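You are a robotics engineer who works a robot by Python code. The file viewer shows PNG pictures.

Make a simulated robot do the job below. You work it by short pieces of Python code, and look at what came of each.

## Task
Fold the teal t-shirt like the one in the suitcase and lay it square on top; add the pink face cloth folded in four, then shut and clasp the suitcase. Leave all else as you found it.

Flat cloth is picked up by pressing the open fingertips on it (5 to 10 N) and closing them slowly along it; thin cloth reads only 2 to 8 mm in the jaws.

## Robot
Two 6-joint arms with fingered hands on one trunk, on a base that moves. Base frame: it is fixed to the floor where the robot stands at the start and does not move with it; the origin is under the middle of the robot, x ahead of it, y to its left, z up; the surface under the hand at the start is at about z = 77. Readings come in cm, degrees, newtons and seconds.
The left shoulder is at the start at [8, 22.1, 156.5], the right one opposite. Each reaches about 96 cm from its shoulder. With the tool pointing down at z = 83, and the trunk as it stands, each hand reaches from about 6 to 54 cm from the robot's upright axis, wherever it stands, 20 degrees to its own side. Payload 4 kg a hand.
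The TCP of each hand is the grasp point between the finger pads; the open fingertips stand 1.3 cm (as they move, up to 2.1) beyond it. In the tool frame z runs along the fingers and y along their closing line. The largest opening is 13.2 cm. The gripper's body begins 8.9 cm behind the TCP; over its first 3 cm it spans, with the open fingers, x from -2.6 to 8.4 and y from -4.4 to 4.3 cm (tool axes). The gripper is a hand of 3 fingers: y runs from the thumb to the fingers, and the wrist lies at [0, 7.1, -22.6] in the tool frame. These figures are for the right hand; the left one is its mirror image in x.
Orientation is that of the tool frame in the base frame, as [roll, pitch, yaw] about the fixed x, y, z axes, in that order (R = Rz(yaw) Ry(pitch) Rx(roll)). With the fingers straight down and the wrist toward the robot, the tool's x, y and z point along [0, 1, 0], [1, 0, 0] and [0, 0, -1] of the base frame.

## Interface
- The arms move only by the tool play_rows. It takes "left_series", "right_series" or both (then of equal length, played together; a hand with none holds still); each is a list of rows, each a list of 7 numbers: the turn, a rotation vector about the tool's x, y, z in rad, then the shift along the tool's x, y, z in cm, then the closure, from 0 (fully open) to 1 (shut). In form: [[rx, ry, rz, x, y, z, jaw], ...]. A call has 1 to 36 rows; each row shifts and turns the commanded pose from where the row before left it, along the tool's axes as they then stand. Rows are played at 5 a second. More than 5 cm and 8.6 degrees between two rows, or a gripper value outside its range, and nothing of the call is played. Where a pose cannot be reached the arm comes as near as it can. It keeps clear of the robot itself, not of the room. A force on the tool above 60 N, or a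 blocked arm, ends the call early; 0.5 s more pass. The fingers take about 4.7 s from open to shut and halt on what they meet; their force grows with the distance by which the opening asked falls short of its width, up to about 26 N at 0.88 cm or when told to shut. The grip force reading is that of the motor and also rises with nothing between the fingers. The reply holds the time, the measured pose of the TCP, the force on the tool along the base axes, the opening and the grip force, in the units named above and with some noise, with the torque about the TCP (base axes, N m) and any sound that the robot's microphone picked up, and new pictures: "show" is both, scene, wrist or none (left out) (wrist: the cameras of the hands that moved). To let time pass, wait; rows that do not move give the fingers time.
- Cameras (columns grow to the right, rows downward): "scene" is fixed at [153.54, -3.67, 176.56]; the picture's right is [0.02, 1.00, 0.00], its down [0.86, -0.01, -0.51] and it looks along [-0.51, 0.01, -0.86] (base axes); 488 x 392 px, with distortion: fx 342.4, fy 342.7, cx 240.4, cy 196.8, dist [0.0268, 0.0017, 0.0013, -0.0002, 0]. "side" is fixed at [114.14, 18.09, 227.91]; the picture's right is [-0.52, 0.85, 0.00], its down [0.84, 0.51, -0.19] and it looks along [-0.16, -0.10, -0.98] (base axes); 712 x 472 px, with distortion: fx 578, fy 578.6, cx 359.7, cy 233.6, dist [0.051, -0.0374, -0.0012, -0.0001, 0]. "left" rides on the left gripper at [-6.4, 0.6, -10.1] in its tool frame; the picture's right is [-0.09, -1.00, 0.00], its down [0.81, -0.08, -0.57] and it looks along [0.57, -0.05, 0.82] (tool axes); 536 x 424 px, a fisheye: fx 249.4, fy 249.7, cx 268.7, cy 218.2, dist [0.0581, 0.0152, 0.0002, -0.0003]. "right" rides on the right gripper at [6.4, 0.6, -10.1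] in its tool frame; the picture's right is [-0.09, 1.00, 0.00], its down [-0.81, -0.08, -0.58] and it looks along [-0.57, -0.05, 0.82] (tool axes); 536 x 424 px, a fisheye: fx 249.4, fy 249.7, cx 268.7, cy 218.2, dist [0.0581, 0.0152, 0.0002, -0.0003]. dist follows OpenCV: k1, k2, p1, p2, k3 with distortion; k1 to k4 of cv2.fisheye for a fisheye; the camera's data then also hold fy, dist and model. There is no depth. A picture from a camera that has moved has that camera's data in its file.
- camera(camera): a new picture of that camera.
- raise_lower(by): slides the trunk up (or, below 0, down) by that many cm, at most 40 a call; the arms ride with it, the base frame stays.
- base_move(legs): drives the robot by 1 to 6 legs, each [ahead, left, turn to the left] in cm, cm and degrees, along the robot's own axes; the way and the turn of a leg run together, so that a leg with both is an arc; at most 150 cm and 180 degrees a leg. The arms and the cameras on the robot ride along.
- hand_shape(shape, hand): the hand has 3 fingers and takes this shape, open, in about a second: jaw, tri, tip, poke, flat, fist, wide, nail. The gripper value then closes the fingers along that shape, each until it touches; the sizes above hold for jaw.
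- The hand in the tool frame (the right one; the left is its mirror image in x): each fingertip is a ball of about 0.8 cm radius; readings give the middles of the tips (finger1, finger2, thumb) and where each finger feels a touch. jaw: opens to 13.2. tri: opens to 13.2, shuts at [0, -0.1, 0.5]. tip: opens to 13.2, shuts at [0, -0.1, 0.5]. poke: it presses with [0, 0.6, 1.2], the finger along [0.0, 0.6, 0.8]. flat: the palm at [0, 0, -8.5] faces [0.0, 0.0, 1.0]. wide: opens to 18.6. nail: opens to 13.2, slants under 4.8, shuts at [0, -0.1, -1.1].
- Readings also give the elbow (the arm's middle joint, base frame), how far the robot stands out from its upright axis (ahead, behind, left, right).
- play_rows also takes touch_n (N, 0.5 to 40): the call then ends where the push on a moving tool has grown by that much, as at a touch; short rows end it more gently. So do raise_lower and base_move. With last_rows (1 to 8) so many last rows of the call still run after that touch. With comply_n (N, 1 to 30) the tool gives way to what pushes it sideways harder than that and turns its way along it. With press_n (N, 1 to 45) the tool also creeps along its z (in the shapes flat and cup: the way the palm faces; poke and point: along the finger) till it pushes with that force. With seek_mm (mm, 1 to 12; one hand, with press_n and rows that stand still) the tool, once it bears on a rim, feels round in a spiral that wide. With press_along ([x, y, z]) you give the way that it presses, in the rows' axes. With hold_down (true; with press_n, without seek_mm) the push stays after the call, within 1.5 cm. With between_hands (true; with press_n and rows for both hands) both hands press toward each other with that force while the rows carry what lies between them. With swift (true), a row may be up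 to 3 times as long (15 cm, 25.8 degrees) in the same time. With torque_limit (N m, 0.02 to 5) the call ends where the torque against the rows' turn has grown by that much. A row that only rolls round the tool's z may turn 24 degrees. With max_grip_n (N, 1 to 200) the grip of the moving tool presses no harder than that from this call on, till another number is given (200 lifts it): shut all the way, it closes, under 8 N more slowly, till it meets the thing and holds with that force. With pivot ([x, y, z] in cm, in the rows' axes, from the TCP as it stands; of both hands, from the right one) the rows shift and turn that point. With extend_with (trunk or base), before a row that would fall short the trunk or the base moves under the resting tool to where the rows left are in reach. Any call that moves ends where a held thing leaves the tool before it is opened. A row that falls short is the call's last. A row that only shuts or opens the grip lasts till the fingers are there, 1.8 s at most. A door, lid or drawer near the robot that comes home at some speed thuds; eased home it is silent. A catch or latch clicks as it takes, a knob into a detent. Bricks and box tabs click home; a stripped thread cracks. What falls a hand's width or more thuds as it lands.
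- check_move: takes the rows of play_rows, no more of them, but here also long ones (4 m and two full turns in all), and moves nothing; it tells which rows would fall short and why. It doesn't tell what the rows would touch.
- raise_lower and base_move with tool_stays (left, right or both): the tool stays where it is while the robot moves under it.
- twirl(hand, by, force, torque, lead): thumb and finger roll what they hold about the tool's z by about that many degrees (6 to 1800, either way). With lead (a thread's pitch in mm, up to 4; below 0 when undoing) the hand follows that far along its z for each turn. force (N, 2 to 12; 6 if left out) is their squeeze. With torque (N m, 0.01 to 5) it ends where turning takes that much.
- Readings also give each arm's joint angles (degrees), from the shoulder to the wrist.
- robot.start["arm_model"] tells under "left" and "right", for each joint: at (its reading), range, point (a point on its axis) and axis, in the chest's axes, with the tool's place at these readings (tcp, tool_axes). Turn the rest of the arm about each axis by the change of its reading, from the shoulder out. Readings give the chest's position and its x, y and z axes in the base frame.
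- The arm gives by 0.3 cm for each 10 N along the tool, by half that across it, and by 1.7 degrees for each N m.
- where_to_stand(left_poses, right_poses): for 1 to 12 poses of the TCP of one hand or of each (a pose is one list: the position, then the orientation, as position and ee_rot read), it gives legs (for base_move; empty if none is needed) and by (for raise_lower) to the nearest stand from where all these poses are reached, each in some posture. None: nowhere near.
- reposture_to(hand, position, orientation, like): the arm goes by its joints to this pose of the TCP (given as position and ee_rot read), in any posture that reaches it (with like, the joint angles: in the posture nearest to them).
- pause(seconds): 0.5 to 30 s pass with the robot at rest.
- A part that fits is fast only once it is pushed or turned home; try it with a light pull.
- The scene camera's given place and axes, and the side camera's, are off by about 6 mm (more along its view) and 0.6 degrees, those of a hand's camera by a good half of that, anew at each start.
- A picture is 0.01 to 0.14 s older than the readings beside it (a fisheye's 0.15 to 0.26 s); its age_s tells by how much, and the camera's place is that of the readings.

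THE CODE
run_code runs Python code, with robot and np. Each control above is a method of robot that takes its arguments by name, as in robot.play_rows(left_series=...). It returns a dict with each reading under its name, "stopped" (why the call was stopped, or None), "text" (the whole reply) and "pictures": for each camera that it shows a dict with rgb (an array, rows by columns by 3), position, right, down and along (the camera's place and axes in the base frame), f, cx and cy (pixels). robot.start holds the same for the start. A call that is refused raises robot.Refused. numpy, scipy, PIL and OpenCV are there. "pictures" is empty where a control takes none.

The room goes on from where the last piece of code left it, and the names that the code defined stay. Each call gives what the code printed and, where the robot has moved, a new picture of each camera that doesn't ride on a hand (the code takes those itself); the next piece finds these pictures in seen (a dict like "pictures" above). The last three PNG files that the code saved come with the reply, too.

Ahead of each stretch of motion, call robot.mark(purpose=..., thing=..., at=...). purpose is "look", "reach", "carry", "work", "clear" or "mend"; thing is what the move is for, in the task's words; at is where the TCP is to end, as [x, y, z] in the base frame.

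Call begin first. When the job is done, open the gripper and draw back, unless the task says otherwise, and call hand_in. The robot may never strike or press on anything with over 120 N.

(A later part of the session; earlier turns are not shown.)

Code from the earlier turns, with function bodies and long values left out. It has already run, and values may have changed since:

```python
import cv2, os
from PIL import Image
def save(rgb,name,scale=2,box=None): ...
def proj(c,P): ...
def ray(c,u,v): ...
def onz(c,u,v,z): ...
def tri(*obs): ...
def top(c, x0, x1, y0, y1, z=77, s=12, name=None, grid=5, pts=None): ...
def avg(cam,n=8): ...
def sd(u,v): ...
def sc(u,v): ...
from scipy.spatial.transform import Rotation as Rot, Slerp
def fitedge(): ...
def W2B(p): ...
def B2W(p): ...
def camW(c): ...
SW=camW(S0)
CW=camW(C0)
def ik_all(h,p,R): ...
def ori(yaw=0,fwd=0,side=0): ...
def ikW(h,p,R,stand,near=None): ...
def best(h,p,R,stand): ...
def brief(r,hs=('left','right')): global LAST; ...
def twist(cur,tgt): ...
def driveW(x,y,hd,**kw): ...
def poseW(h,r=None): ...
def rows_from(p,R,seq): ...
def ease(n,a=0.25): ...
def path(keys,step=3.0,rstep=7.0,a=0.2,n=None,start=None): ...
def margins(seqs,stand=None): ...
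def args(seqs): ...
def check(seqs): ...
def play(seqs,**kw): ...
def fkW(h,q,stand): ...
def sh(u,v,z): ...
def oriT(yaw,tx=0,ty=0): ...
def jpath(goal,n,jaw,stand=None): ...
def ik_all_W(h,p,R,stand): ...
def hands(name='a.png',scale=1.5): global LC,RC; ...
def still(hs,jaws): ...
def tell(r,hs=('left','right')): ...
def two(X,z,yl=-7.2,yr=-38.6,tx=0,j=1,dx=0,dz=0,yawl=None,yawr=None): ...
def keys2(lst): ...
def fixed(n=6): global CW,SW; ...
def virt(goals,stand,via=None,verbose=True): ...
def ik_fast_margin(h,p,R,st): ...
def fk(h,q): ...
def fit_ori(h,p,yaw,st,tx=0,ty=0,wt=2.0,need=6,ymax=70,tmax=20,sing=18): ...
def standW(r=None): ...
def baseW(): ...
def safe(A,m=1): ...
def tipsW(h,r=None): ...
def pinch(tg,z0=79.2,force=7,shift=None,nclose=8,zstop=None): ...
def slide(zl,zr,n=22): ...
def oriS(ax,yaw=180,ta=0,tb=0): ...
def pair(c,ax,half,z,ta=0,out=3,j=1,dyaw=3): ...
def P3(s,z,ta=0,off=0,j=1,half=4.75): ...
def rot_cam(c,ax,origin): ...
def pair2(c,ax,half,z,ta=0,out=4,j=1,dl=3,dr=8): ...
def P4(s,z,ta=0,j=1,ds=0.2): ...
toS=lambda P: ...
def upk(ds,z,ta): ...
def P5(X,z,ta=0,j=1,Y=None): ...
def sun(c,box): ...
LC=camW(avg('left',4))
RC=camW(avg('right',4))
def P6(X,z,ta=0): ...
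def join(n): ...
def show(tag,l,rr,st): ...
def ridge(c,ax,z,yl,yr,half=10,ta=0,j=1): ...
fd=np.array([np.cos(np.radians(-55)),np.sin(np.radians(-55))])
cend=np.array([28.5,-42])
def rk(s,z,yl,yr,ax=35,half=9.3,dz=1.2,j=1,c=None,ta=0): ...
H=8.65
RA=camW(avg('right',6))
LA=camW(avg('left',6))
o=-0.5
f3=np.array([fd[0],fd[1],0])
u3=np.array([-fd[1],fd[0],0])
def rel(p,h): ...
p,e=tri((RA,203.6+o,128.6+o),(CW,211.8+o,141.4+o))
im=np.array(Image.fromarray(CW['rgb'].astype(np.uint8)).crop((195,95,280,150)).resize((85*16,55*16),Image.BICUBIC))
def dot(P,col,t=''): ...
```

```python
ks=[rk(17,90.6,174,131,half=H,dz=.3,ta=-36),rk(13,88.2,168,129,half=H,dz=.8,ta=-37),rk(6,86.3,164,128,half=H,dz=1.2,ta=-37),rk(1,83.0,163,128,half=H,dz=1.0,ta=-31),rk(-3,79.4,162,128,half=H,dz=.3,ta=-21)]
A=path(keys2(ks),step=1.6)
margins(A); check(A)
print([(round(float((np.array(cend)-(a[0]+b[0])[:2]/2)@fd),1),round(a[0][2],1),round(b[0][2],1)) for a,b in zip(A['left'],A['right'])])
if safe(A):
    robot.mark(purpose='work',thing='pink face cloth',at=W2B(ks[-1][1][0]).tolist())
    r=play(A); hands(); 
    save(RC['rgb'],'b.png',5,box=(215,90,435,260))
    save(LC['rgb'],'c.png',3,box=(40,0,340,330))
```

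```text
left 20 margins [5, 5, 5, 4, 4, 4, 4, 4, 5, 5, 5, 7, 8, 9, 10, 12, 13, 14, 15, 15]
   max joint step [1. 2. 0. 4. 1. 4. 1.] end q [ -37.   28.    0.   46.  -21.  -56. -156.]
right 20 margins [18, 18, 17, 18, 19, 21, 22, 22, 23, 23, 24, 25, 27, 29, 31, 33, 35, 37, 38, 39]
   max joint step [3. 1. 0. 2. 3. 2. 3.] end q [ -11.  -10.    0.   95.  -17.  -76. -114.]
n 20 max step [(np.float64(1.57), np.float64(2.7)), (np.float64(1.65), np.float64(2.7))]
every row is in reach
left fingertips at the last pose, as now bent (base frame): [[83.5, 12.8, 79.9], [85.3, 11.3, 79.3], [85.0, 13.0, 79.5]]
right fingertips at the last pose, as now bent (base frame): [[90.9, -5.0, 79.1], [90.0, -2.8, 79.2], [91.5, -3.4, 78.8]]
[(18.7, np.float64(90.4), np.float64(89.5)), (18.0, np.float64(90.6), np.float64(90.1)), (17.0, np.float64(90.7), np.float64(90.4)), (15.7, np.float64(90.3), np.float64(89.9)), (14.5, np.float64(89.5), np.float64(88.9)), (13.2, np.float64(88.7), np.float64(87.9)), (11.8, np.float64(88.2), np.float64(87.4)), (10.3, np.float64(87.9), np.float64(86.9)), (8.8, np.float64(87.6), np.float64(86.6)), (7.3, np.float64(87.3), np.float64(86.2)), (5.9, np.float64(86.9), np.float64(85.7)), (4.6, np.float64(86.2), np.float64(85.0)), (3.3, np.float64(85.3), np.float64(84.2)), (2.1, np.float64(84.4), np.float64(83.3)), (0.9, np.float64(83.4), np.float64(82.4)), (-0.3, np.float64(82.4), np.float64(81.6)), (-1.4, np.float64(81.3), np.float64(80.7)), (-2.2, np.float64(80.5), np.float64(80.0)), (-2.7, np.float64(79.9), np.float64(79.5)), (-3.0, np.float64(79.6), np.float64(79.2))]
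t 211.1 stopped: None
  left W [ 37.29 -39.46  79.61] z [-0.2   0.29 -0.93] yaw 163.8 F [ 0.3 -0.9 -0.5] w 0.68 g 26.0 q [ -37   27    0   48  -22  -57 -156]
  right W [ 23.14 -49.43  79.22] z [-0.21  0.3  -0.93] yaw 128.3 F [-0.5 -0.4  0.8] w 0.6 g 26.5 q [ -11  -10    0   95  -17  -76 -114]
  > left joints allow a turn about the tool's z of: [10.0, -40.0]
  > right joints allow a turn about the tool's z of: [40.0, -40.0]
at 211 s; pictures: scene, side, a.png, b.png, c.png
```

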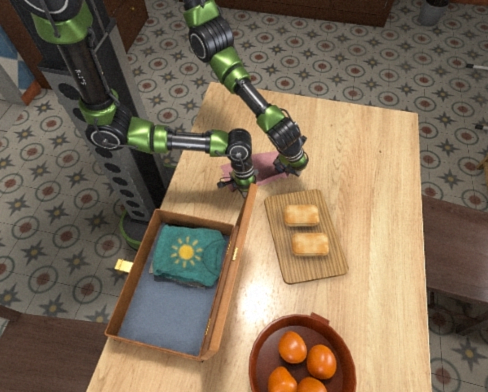

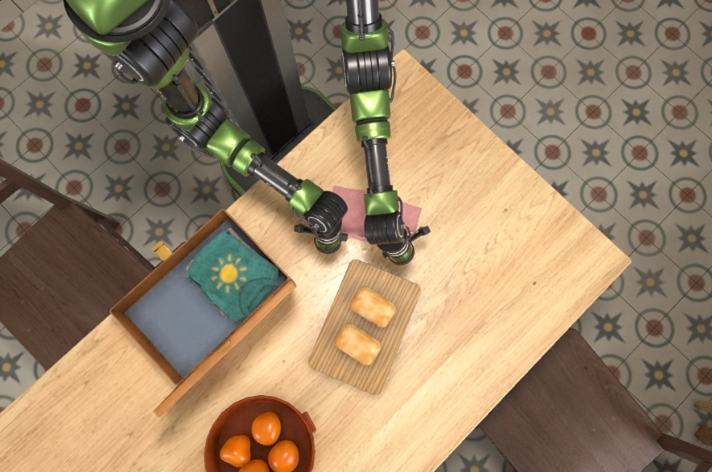

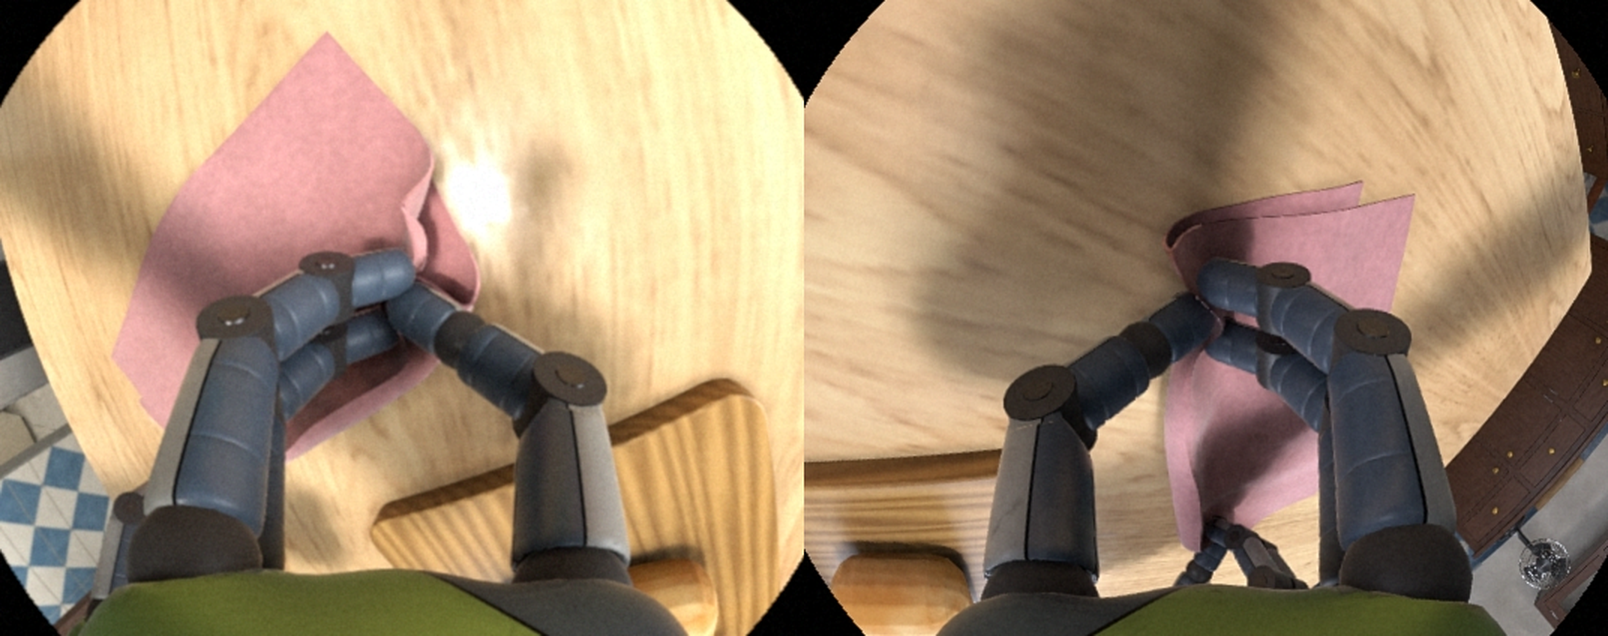

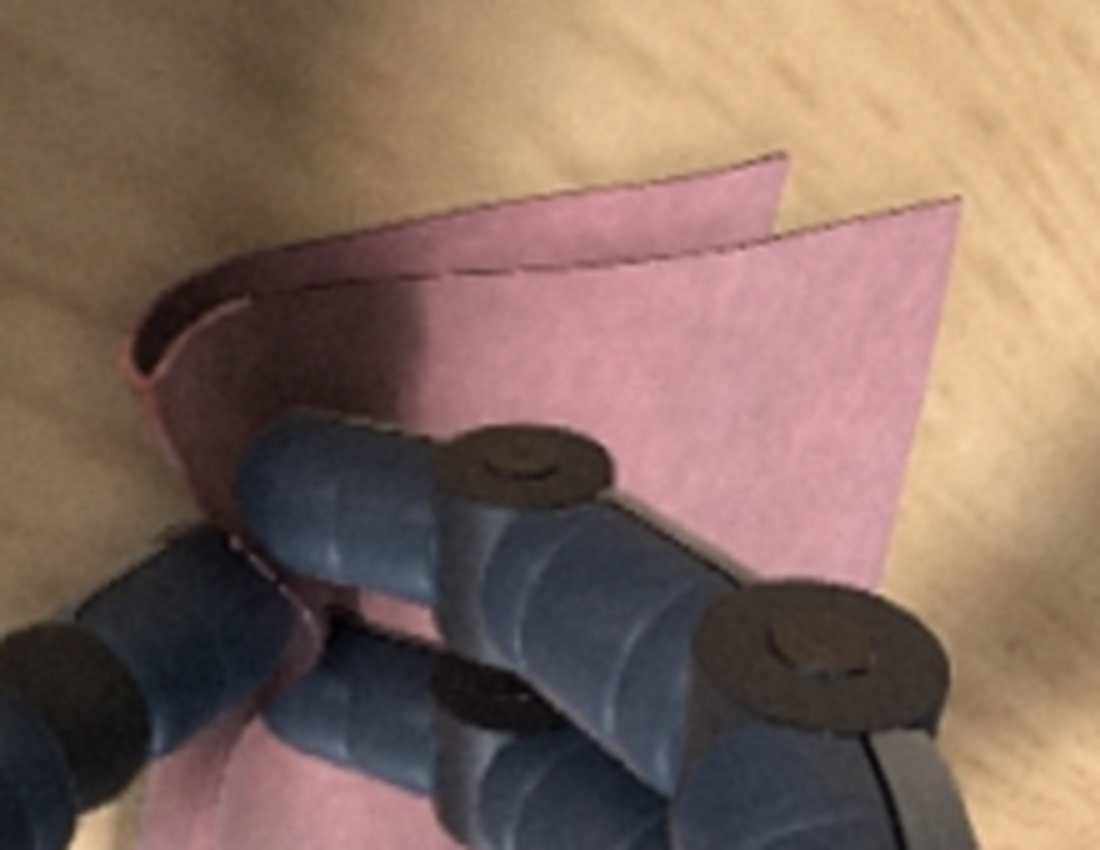

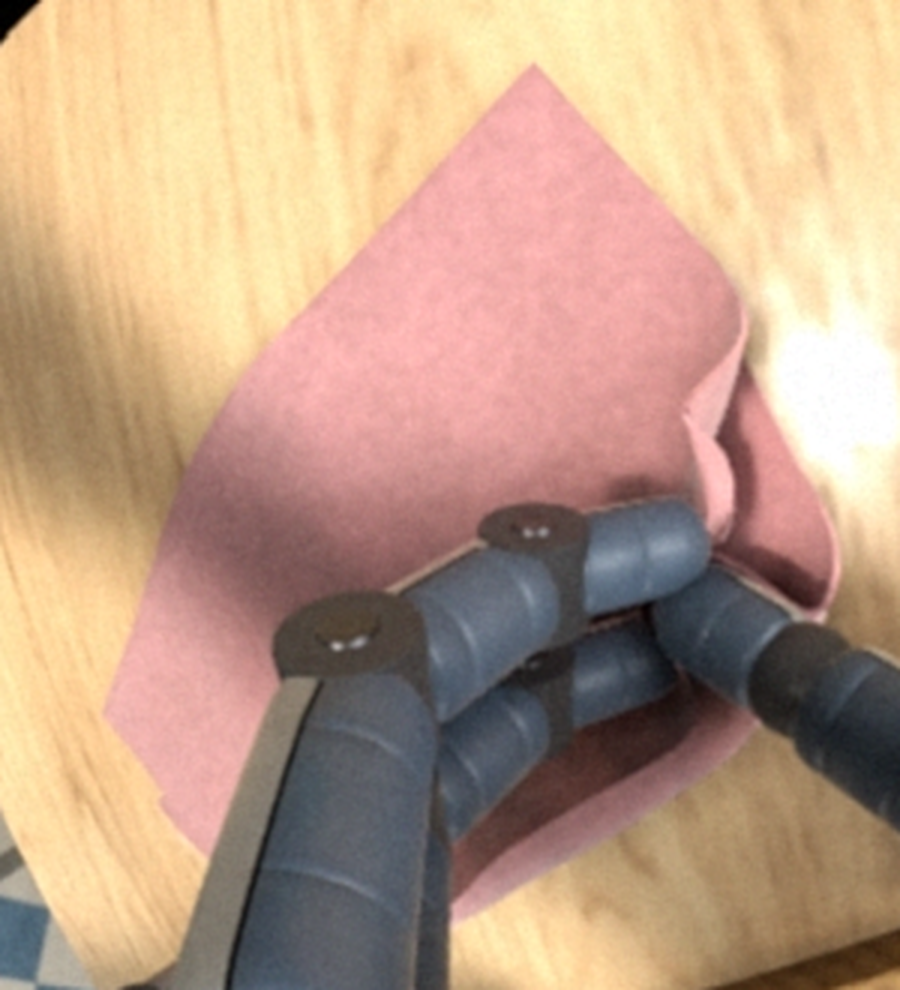

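```python
print('top',rel(onz(RC,407.2-.5,129.4-.5,77.2),'right'),'low',rel(onz(RC,373-.5,120.6-.5,77.1),'right'))
j3=1-3/13.2
ks=[rk(-3.8,79.4,162,128,half=H,dz=.2,ta=-15,j=j3),rk(-5.6,79.4,162,128,half=H,dz=.1,ta=-8,j=j3),rk(-6.0,82,163,129,half=H,dz=0,ta=-5,j=j3),rk(-3,90,168,135,half=H+1,dz=0,ta=0,j=j3)]
A=path(keys2(ks),step=1.8,a=0.12)
margins(A); check(A)
if safe(A):
    robot.mark(purpose='clear',thing='pink face cloth',at=W2B(ks[-1][1][0]).tolist())
    r=play(A); hands(); fixed(6)
    top(RC,8,45,-57,-22,z=77.3,s=22,name='b.png')
    top(LC,8,45,-57,-22,z=77.3,s=22,name='c.png')
```

```text
top fwd -11.3 along -2.3 dz -2.0 len 11.7 low fwd -7.9 along -3.0 dz -2.1 len 8.7
left 13 margins [15, 15, 15, 15, 15, 17, 17, 17, 17, 17, 16, 16, 16]
   max joint step [1. 2. 0. 6. 1. 5. 1.] end q [ -33.   11.    0.   88.  -15.  -62. -156.]
right 13 margins [39, 39, 39, 39, 40, 41, 40, 38, 36, 34, 32, 30, 29]
   max joint step [3. 1. 0. 4. 7. 2. 3.] end q [ -26.  -18.    0.  118.  -38.  -86. -111.]
n 13 max step [(np.float64(1.95), np.float64(6.2)), (np.float64(2.0), np.float64(6.2))]
every row is in reach
left fingertips at the last pose, as now bent (base frame): [[83.1, 13.6, 89.8], [85.2, 12.4, 89.7], [84.6, 13.9, 90.0]]
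right fingertips at the last pose, as now bent (base frame): [[91.4, -5.9, 89.6], [90.3, -3.8, 89.7], [91.8, -4.3, 89.8]]
t 214.3 stopped: None
  left W [ 38.2  -38.93  90.04] z [-0. -0. -1.] yaw 168.0 F [ 0.4  0.5 -1.4] w 3.04 g 0.1 q [ -33   11    0   88  -15  -62 -156]
  right W [ 22.31 -50.03  89.98] z [-0.  0. -1.] yaw 134.8 F [-0.1  0.4 -0.9] w 2.84 g 0.1 q [ -26  -18    0  118  -38  -86 -111]
  > left joints allow a turn about the tool's z of: [10.0, -100.0]
  > right joints allow a turn about the tool's z of: [40.0, -50.0]
at 214 s; pictures: scene, side, a.png, b.png, c.png
```

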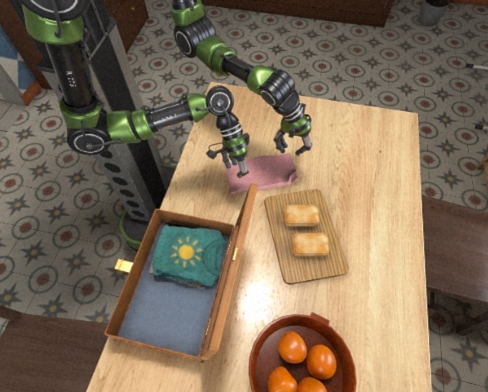

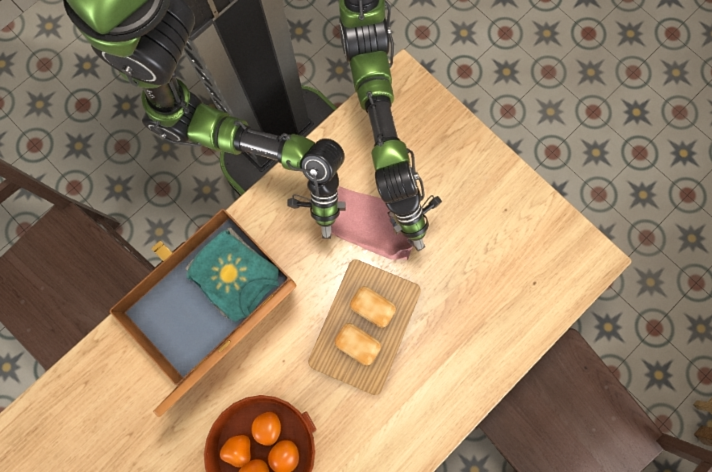

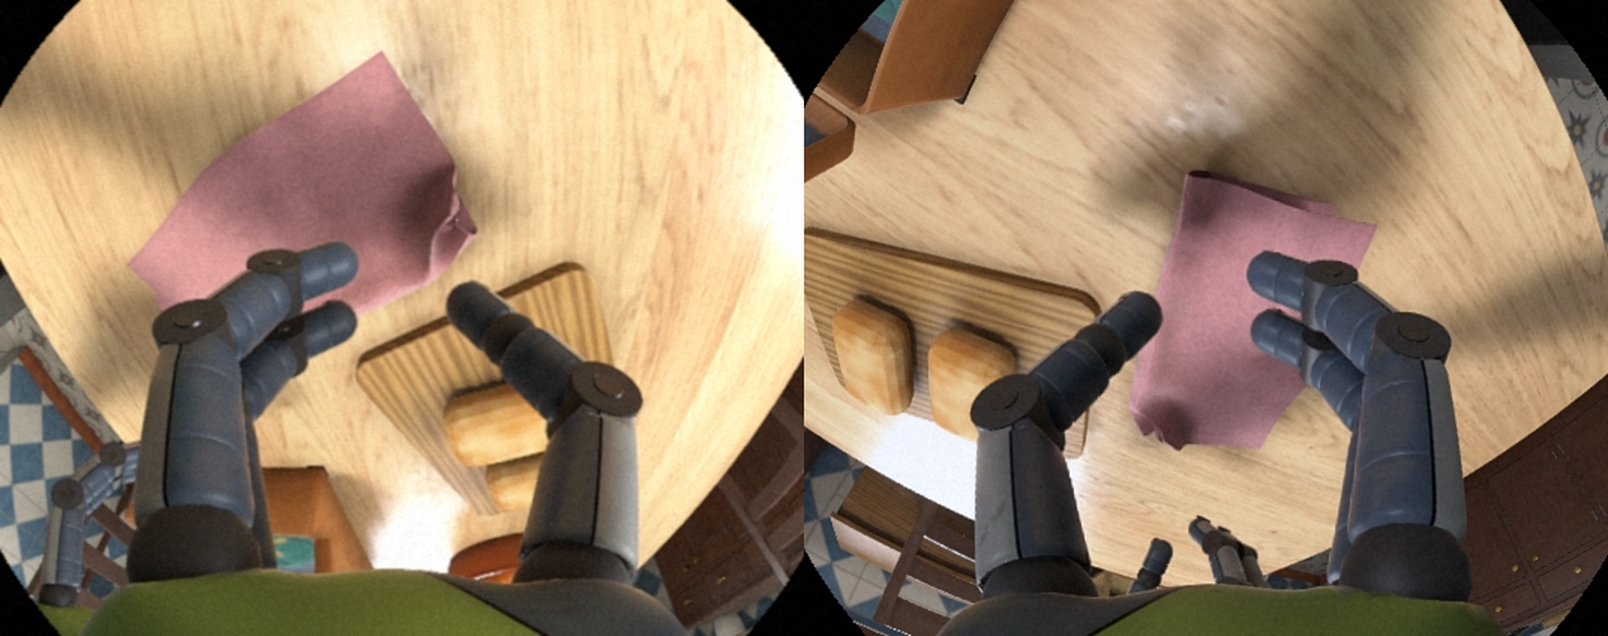

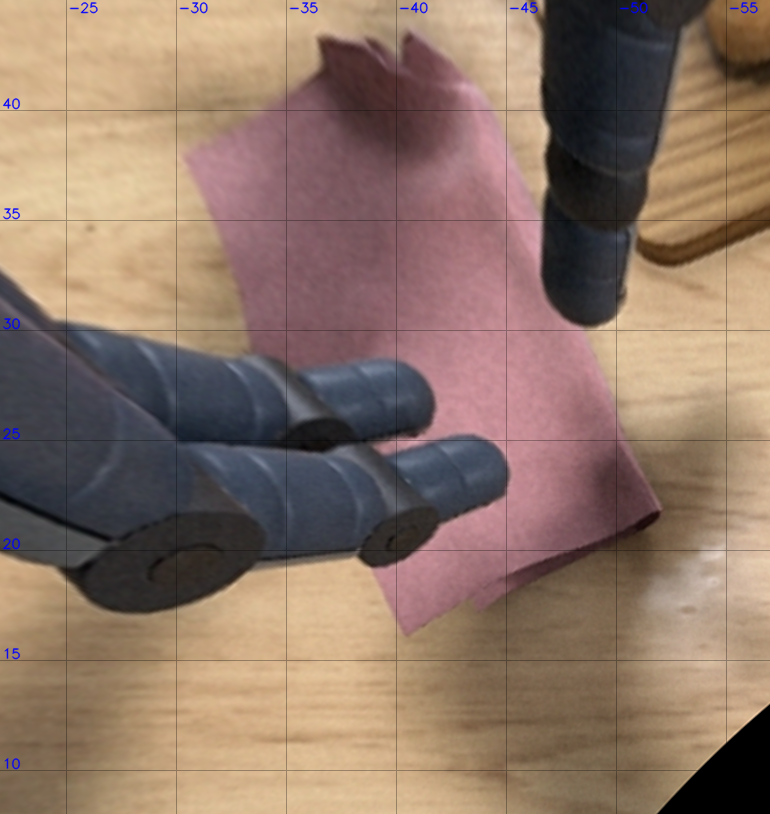

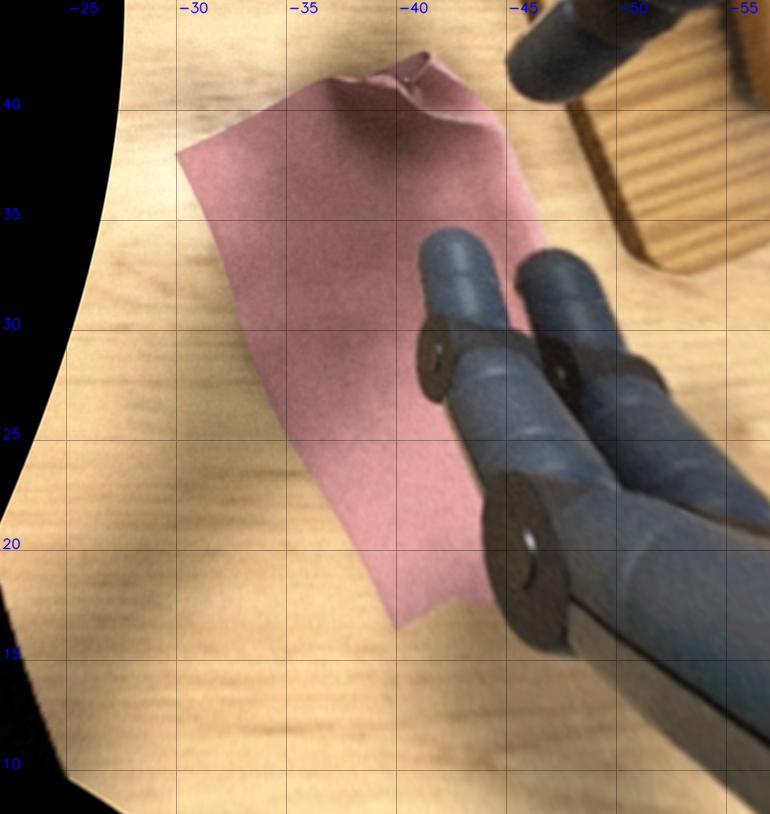

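```python
RA=camW(avg('right',6)); LA=camW(avg('left',6))
save(LA['rgb'],'a.png',5,box=(70,20,340,230))
save(RA['rgb'],'b.png',5,box=(200,100,400,320))
a=Image.fromarray(CW['rgb'].astype(np.uint8)).crop((220,140,310,200)).resize((900,600),Image.BICUBIC)
b=Image.fromarray(SW['rgb'].astype(np.uint8)).crop((325,180,430,270)).resize((700,600),Image.BICUBIC)
Image.fromarray(np.hstack([np.array(a),np.array(b)])).save('c.png')
```

```text
at 214 s; pictures: a.png, b.png, c.png
```

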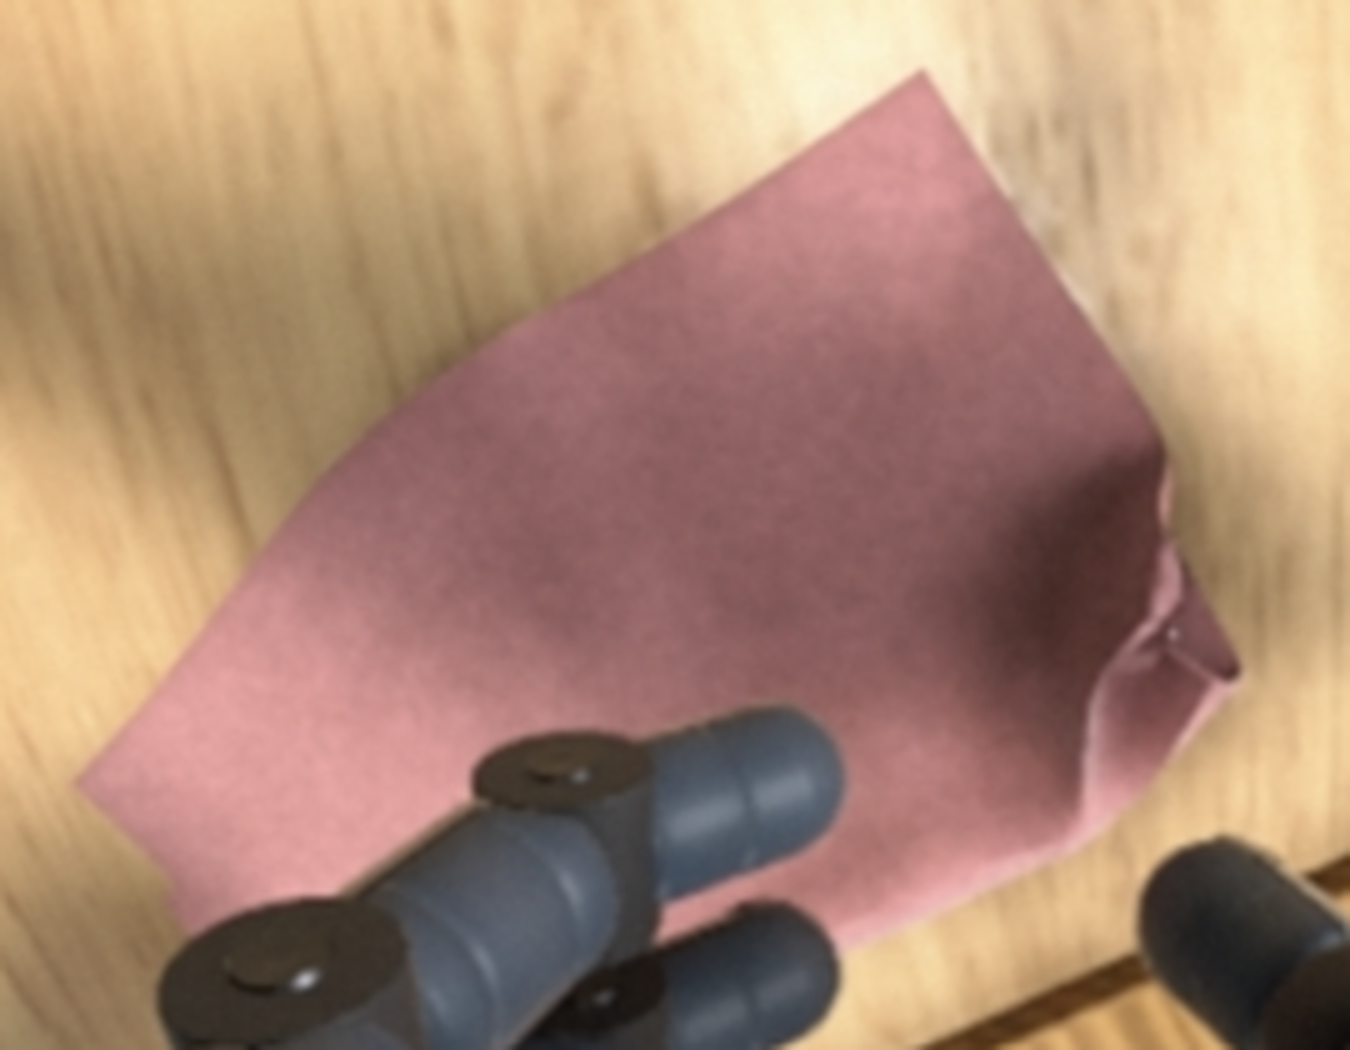

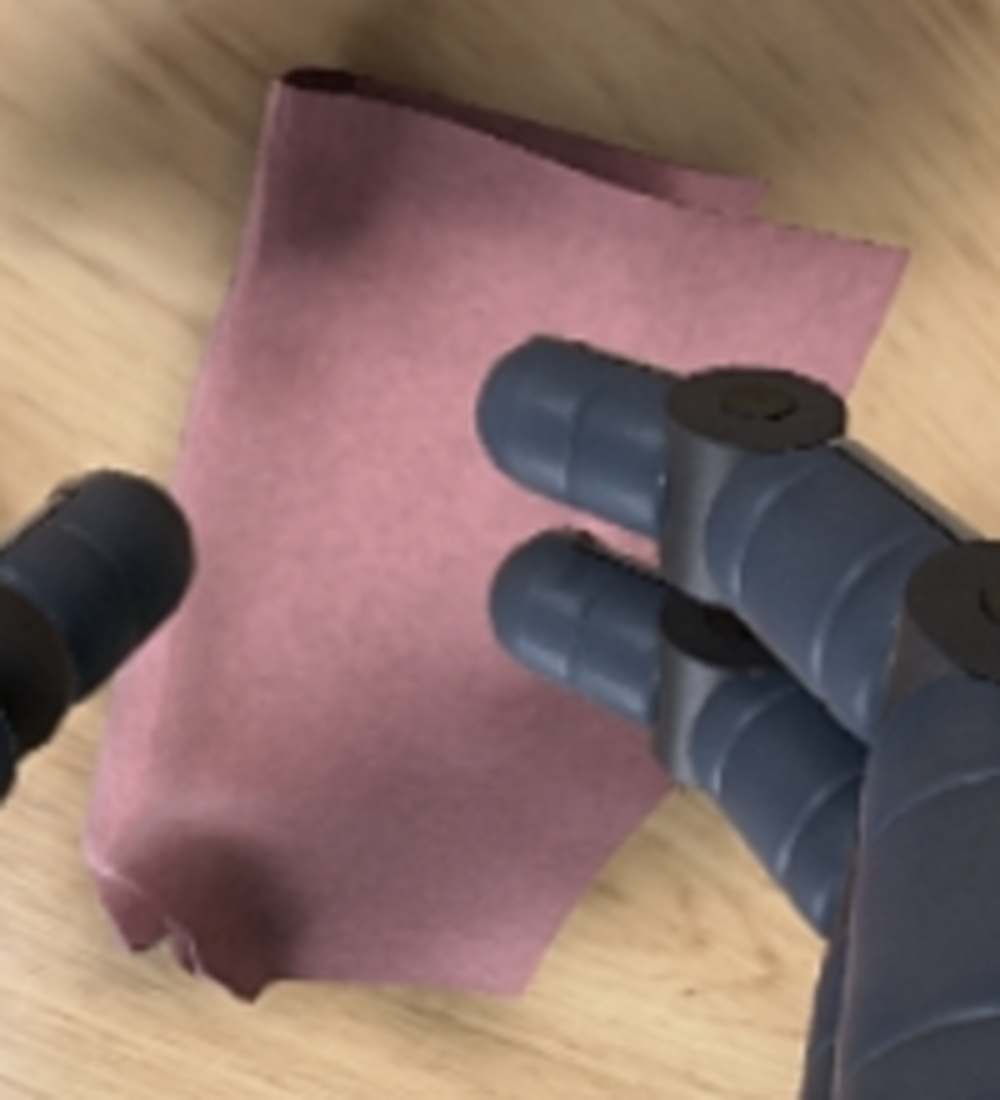

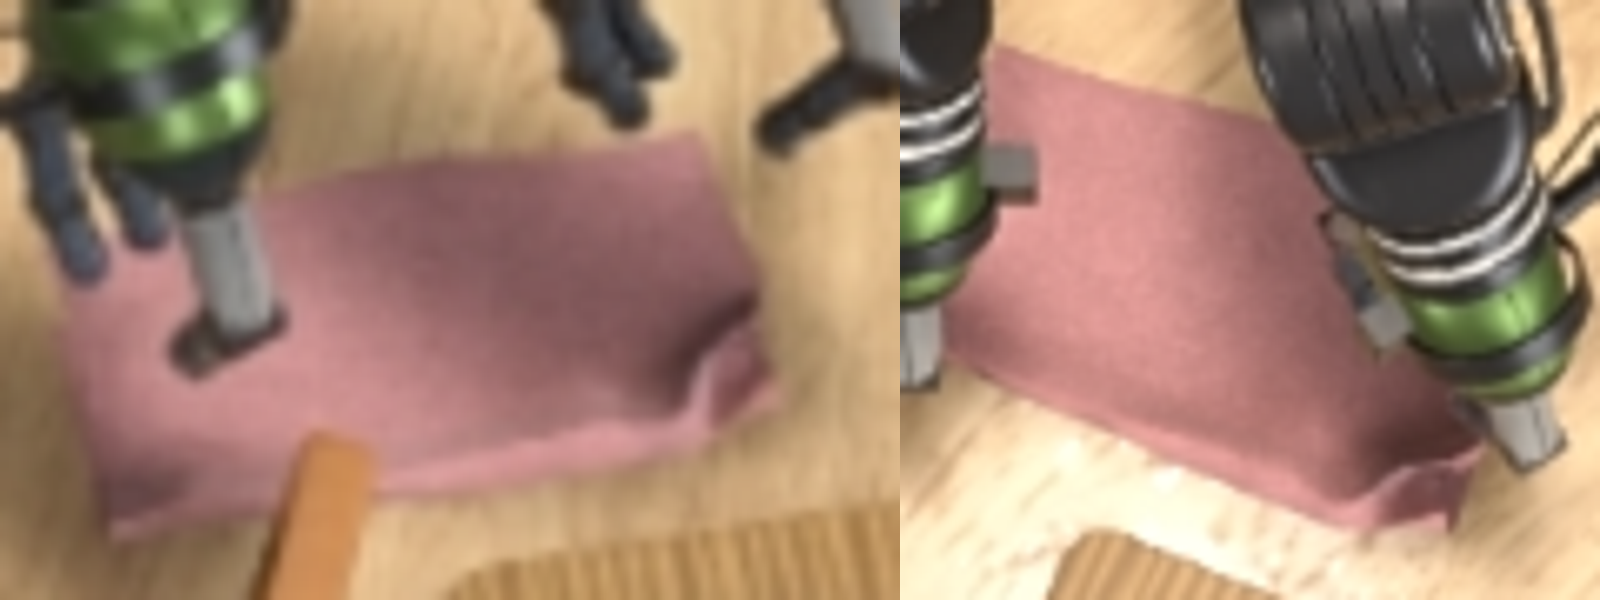

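```python
o=-.5
TRc=onz(RA,200+910/5+o,100+248/5+o,77.2); LRc=onz(RA,200+770/5+o,100+180/5+o,77.1); TLc=onz(LA,70+922/5+o,20+68/5+o,77.3)
print(TRc,LRc,TLc,onz(LA,70+76/5+o,20+782/5+o,77.2),onz(RA,200+524/5+o,100+995/5+o,77.3))
print('TL tri',tri((LA,70+922/5+o,20+68/5+o),(RA,200+524/5+o,100+995/5+o)))
print('fold R',onz(RA,200+277/5+o,100+82/5+o,77.8))
e=TLc-TRc; ax1=np.degrees(np.arctan2(e[1],e[0])); print(ax1,np.linalg.norm(e))
U=np.array([np.cos(np.radians(ax1)),np.sin(np.radians(ax1)),0]); V=np.array([U[1],-U[0],0])
def armpts(h,p,R,st):
    q,g=best(h,p,R,st)
    if q is None: return None,g
    _,_,pts=fk(h,q); Rz=Rot.from_euler('z',st[2],degrees=True).as_matrix()
    f=lambda a:Rz@a+[st[0],st[1],st[3]]
    return [f(pts[1]),f(pts[3]),f(pts[5]),np.asarray(p,float)-R[:,2]*9],g
def samp(P): return np.vstack([np.linspace(P[i],P[i+1],15) for i in range(len(P)-1)])
from scipy.spatial.distance import cdist
def clear2(l,r,st):
    a,ga=armpts('left',l[0],l[1],st); b,gb=armpts('right',r[0],r[1],st)
    if a is None or b is None: return (int(ga),int(gb),None,None)
    lid=np.vstack([np.linspace([25.7,-67,86],[30.4,-67,109.7],12),np.linspace([30.4,-67,109.7],[30.4,-103,109.7],12)])
    return (int(ga),int(gb),round(cdist(samp(a[:3]),samp(b[:3])).min(),1),round(cdist(samp(b),lid).min(),1))
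def edgepose(v,z,yl,yr,ta=0,j=1,ins=3.6,dl=1.4,dr=2.0):
    T=Rot.from_rotvec(-U*np.radians(ta)).as_matrix()
    pl=TLc-ins*U+(dl+v)*V; pr=TRc+ins*U+(dr+v)*V; pl[2]=z; pr[2]=z
    return (pl,T@ori(yl),j),(pr,T@ori(yr),j)
for st in [standW(),(-14,-42,0,147),(-14,-48,0,147),(-16,-52,0,147),(-16,-56,10,147),(-16,-50,10,147),(-18,-50,-10,147)]:
    print(np.round(st))
    for yl,yr in ((204,188),(195,180)):
        print('  ',yl,yr,[clear2(*edgepose(v,z,yl,yr,ta),st) for v,z,ta in ((0,78.4,0),(6,88,-12),(12,93,-25),(3.4,78.6,0))])
```

```text
[ 16.01574809 -40.46629146  77.2       ] [ 17.12619966 -43.67578329  77.1       ] [ 37.99880008 -29.92635309  77.3       ] [ 16.33898054 -40.00541737  77.2       ] [ 37.784651   -30.27757238  77.3       ]
TL tri (array([ 38.02, -29.93,  77.  ]), [0.05, 0.05])
fold R [ 21.73717715 -52.076007    77.8       ]
25.61573632448279 24.379394487579095
[-14. -35.  -0. 147.]
   204 188 [(53, 33, np.float64(14.1), np.float64(26.9)), (33, -1, np.float64(14.8), np.float64(19.3)), (28, 0, np.float64(15.4), np.float64(10.1)), (53, 22, np.float64(14.5), np.float64(23.6))]
   195 180 [(52, 44, np.float64(13.8), np.float64(26.9)), (37, 10, np.float64(14.6), np.float64(19.6)), (30, -6, np.float64(15.2), np.float64(10.6)), (55, 35, np.float64(14.2), np.float64(23.6))]
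[-14 -42   0 147]
   204 188 [(52, 45, np.float64(12.5), np.float64(26.9)), (35, 16, np.float64(13.7), np.float64(19.3)), (25, -2, np.float64(14.7), np.float64(10.0)), (56, 38, np.float64(13.1), np.float64(23.6))]
   195 180 [(42, 54, np.float64(12.1), np.float64(26.9)), (37, 27, np.float64(13.4), np.float64(19.6)), (28, 7, np.float64(14.5), np.float64(10.6)), (45, 48, np.float64(12.8), np.float64(23.6))]
[-14 -48   0 147]
   204 188 [(43, 51, np.float64(10.7), np.float64(26.9)), (37, 27, np.float64(12.5), np.float64(19.3)), (25, 8, np.float64(13.9), np.float64(10.0)), (47, 46, np.float64(11.5), np.float64(23.6))]
   195 180 [(31, 50, np.float64(10.4), np.float64(26.9)), (30, 37, np.float64(12.2), np.float64(19.6)), (29, 18, np.float64(13.7), np.float64(10.6)), (36, 55, np.float64(11.1), np.float64(23.6))]
[-16 -52   0 147]
   204 188 [(36, 50, np.float64(9.3), np.float64(26.9)), (35, 31, np.float64(11.2), np.float64(19.3)), (29, 14, np.float64(13.0), np.float64(10.0)), (41, 48, np.float64(10.2), np.float64(23.6))]
   195 180 [(23, 49, np.float64(8.9), np.float64(26.9)), (25, 40, np.float64(10.9), np.float64(19.6)), (25, 23, np.float64(12.8), np.float64(10.6)), (28, 54, np.float64(9.9), np.float64(23.6))]
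[-16 -56  10 147]
   204 188 [(31, 53, np.float64(8.3), np.float64(25.6)), (31, 39, np.float64(10.1), np.float64(19.3)), (32, 21, np.float64(12.1), np.float64(10.0)), (36, 54, np.float64(9.2), np.float64(23.6))]
   195 180 [(17, 48, np.float64(8.0), np.float64(26.0)), (21, 42, np.float64(9.9), np.float64(19.6)), (23, 30, np.float64(11.8), np.float64(10.6)), (23, 50, np.float64(8.9), np.float64(23.6))]
[-16 -50  10 147]
   204 188 [(41, 54, np.float64(10.1), np.float64(26.6)), (38, 30, np.float64(11.6), np.float64(19.3)), (32, 10, np.float64(13.2), np.float64(10.0)), (45, 49, np.float64(10.9), np.float64(23.6))]
   195 180 [(28, 50, np.float64(9.8), np.float64(26.9)), (28, 36, np.float64(11.3), np.float64(19.6)), (29, 20, np.float64(12.9), np.float64(10.6)), (33, 53, np.float64(10.6), np.float64(23.6))]
[-18 -50 -10 147]
   204 188 [(37, 46, np.float64(9.5), np.float64(26.9)), (35, 23, np.float64(11.5), np.float64(19.3)), (27, 9, np.float64(13.3), np.float64(10.0)), (42, 40, np.float64(10.4), np.float64(23.6))]
   195 180 [(24, 47, np.float64(9.1), np.float64(26.9)), (26, 33, np.float64(11.2), np.float64(19.6)), (26, 18, np.float64(13.0), np.float64(10.6)), (29, 50, np.float64(10.0), np.float64(23.6))]
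at 214 s; pictures: none, as the robot has not moved
```

```python
TRc=np.array([16.1,-40.3,77.2]); TLc=np.array([38.0,-29.95,77.2])
e=TLc-TRc; ax1=np.degrees(np.arctan2(e[1],e[0])); U=e/np.linalg.norm(e); V=np.array([U[1],-U[0],0]); print(ax1)
def tiltR(yaw,t):  # lean the hand's top toward tool +x by t
    return ori(yaw)@Rot.from_euler('y',-t,degrees=True).as_matrix()
def ep(v,z,yl,yr,j=1,ins=3.6,dl=2.0,dr=2.2,tl=-4,tr=4):
    pl=TLc-ins*U+(dl+v)*V; pr=TRc+ins*U+(dr+v)*V; pl[2]=z; pr[2]=z
    return (pl,tiltR(yl,tl),j),(pr,tiltR(yr,tr),j)
j34=1-3.4/13.2
l,r=ep(0,78.4,204,188); print(l[1][:,2]@V,r[1][:,2]@V)
st=standW()
for k in (ep(0,78.4,204,188),ep(0,78.4,204,188,ins=5),ep(4,86,202,182,ins=5),ep(8,91,200,176,ins=5),ep(11,93,198,172,ins=5),ep(3.6,78.8,204,186,ins=5)):
    print(clear2(*k,st))
A=path(keys2([ep(0,85,202,184,j=j34),ep(0,80.6,204,188,j=j34)]))
margins(A); check(A)
B=path(keys2([ep(0,85,202,184,j=j34),ep(0,78.4,204,188,j=j34),ep(0,78.4,204,188,ins=5),ep(4,86,202,182,ins=5),ep(11,93,198,172,ins=5),ep(3.6,78.8,204,186,ins=5)]),step=4.5,rstep=8,a=0.05)
check(B)
```

```text
25.29554640032656
0.06973864188198411 -0.06660235885810742
(56, 28, np.float64(15.5), np.float64(26.2))
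(55, 28, np.float64(13.3), np.float64(26.5))
(45, 21, np.float64(13.2), np.float64(23.0))
(39, 17, np.float64(13.1), np.float64(19.3))
(38, 15, np.float64(13.0), np.float64(16.5))
(54, 20, np.float64(13.4), np.float64(23.1))
left 10 margins [17, 21, 26, 31, 37, 42, 48, 48, 51, 53]
   max joint step [0. 2. 0. 5. 2. 3. 6.] end q [ -32.    6.    0.   78.  -35.  -61. -111.]
right 10 margins [29, 29, 29, 29, 30, 32, 33, 29, 28, 27]
   max joint step [3. 1. 0. 5. 4. 6. 7.] end q [ -34.  -20.    0.  104.  -18.  -47. -145.]
n 10 max step [(np.float64(2.7), np.float64(4.8)), (np.float64(2.7), np.float64(6.9))]
every row is in reach
left fingertips at the last pose, as now bent (base frame): [[77.6, 9.9, 80.0], [80.0, 10.3, 80.2], [77.9, 14.7, 80.2]]
right fingertips at the last pose, as now bent (base frame): [[82.8, -6.7, 79.9], [80.4, -6.5, 80.1], [82.1, -1.9, 80.1]]
n 22 max step [(np.float64(6.16), np.float64(5.3)), (np.float64(6.16), np.float64(7.7))]
every row is in reach
left fingertips at the last pose, as now bent (base frame): [[81.4, 9.2, 78.2], [83.8, 9.6, 78.4], [81.7, 14.0, 78.4]]
right fingertips at the last pose, as now bent (base frame): [[86.0, -4.7, 78.1], [83.6, -4.3, 78.3], [85.4, 0.2, 78.3]]
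at 214 s; pictures: scene, side
```

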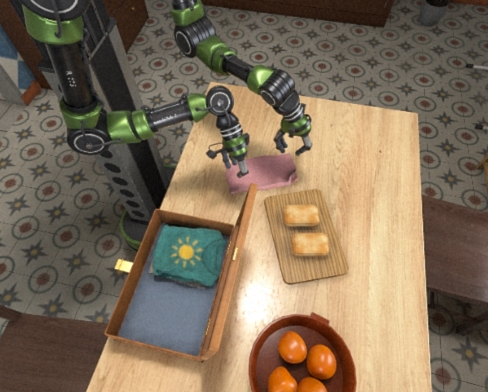

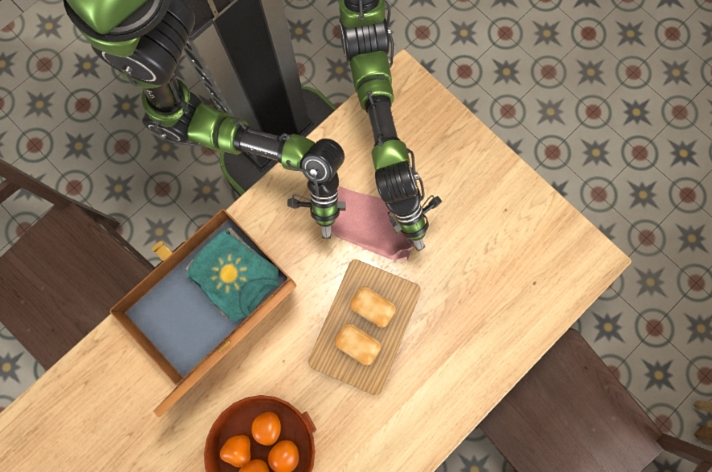

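```python
A=path(keys2([ep(0,85,202,190,j=j34,dr=2.0),ep(0,80.8,205,195,j=j34,dr=2.0)]))
margins(A)
if safe(A):
    robot.mark(purpose='mend',thing='pink face cloth',at=W2B(ep(0,78.4,205,195,dr=2.0)[1][0]).tolist())
    r=play(A); hands()
    top(RC,8,45,-57,-22,z=77.3,s=22,name='b.png',pts=tipsW('right'))
    top(LC,8,45,-57,-22,z=77.3,s=22,name='c.png',pts=tipsW('left'))
```

```text
left 11 margins [17, 20, 25, 29, 34, 38, 44, 48, 48, 51, 52]
   max joint step [0. 1. 0. 5. 2. 3. 5.] end q [ -32.    6.    0.   78.  -35.  -62. -111.]
right 11 margins [29, 28, 28, 29, 29, 30, 32, 29, 20, 17, 15]
   max joint step [3. 0. 0. 5. 5. 5. 8.] end q [ -32.  -20.    0.  104.  -11.  -45. -156.]
t 217.1 stopped: None
  left W [ 35.61 -33.25  80.85] z [ 0.03 -0.06 -1.  ] yaw -154.7 F [-0.   0.9  0.1] w 3.32 g 0.1 q [ -33    6    0   79  -36  -63 -110]
  right W [ 20.16 -40.57  80.73] z [-0.01  0.06 -1.  ] yaw -164.6 F [-0.   0.1 -0.1] w 3.16 g 0.1 q [ -33  -21    0  104  -12  -45 -156]
  > left joints allow a turn about the tool's z of: [40.0, -300.0]
  > right joints allow a turn about the tool's z of: [60.0, 0.0]
at 217 s; pictures: scene, side, a.png, b.png, c.png
```

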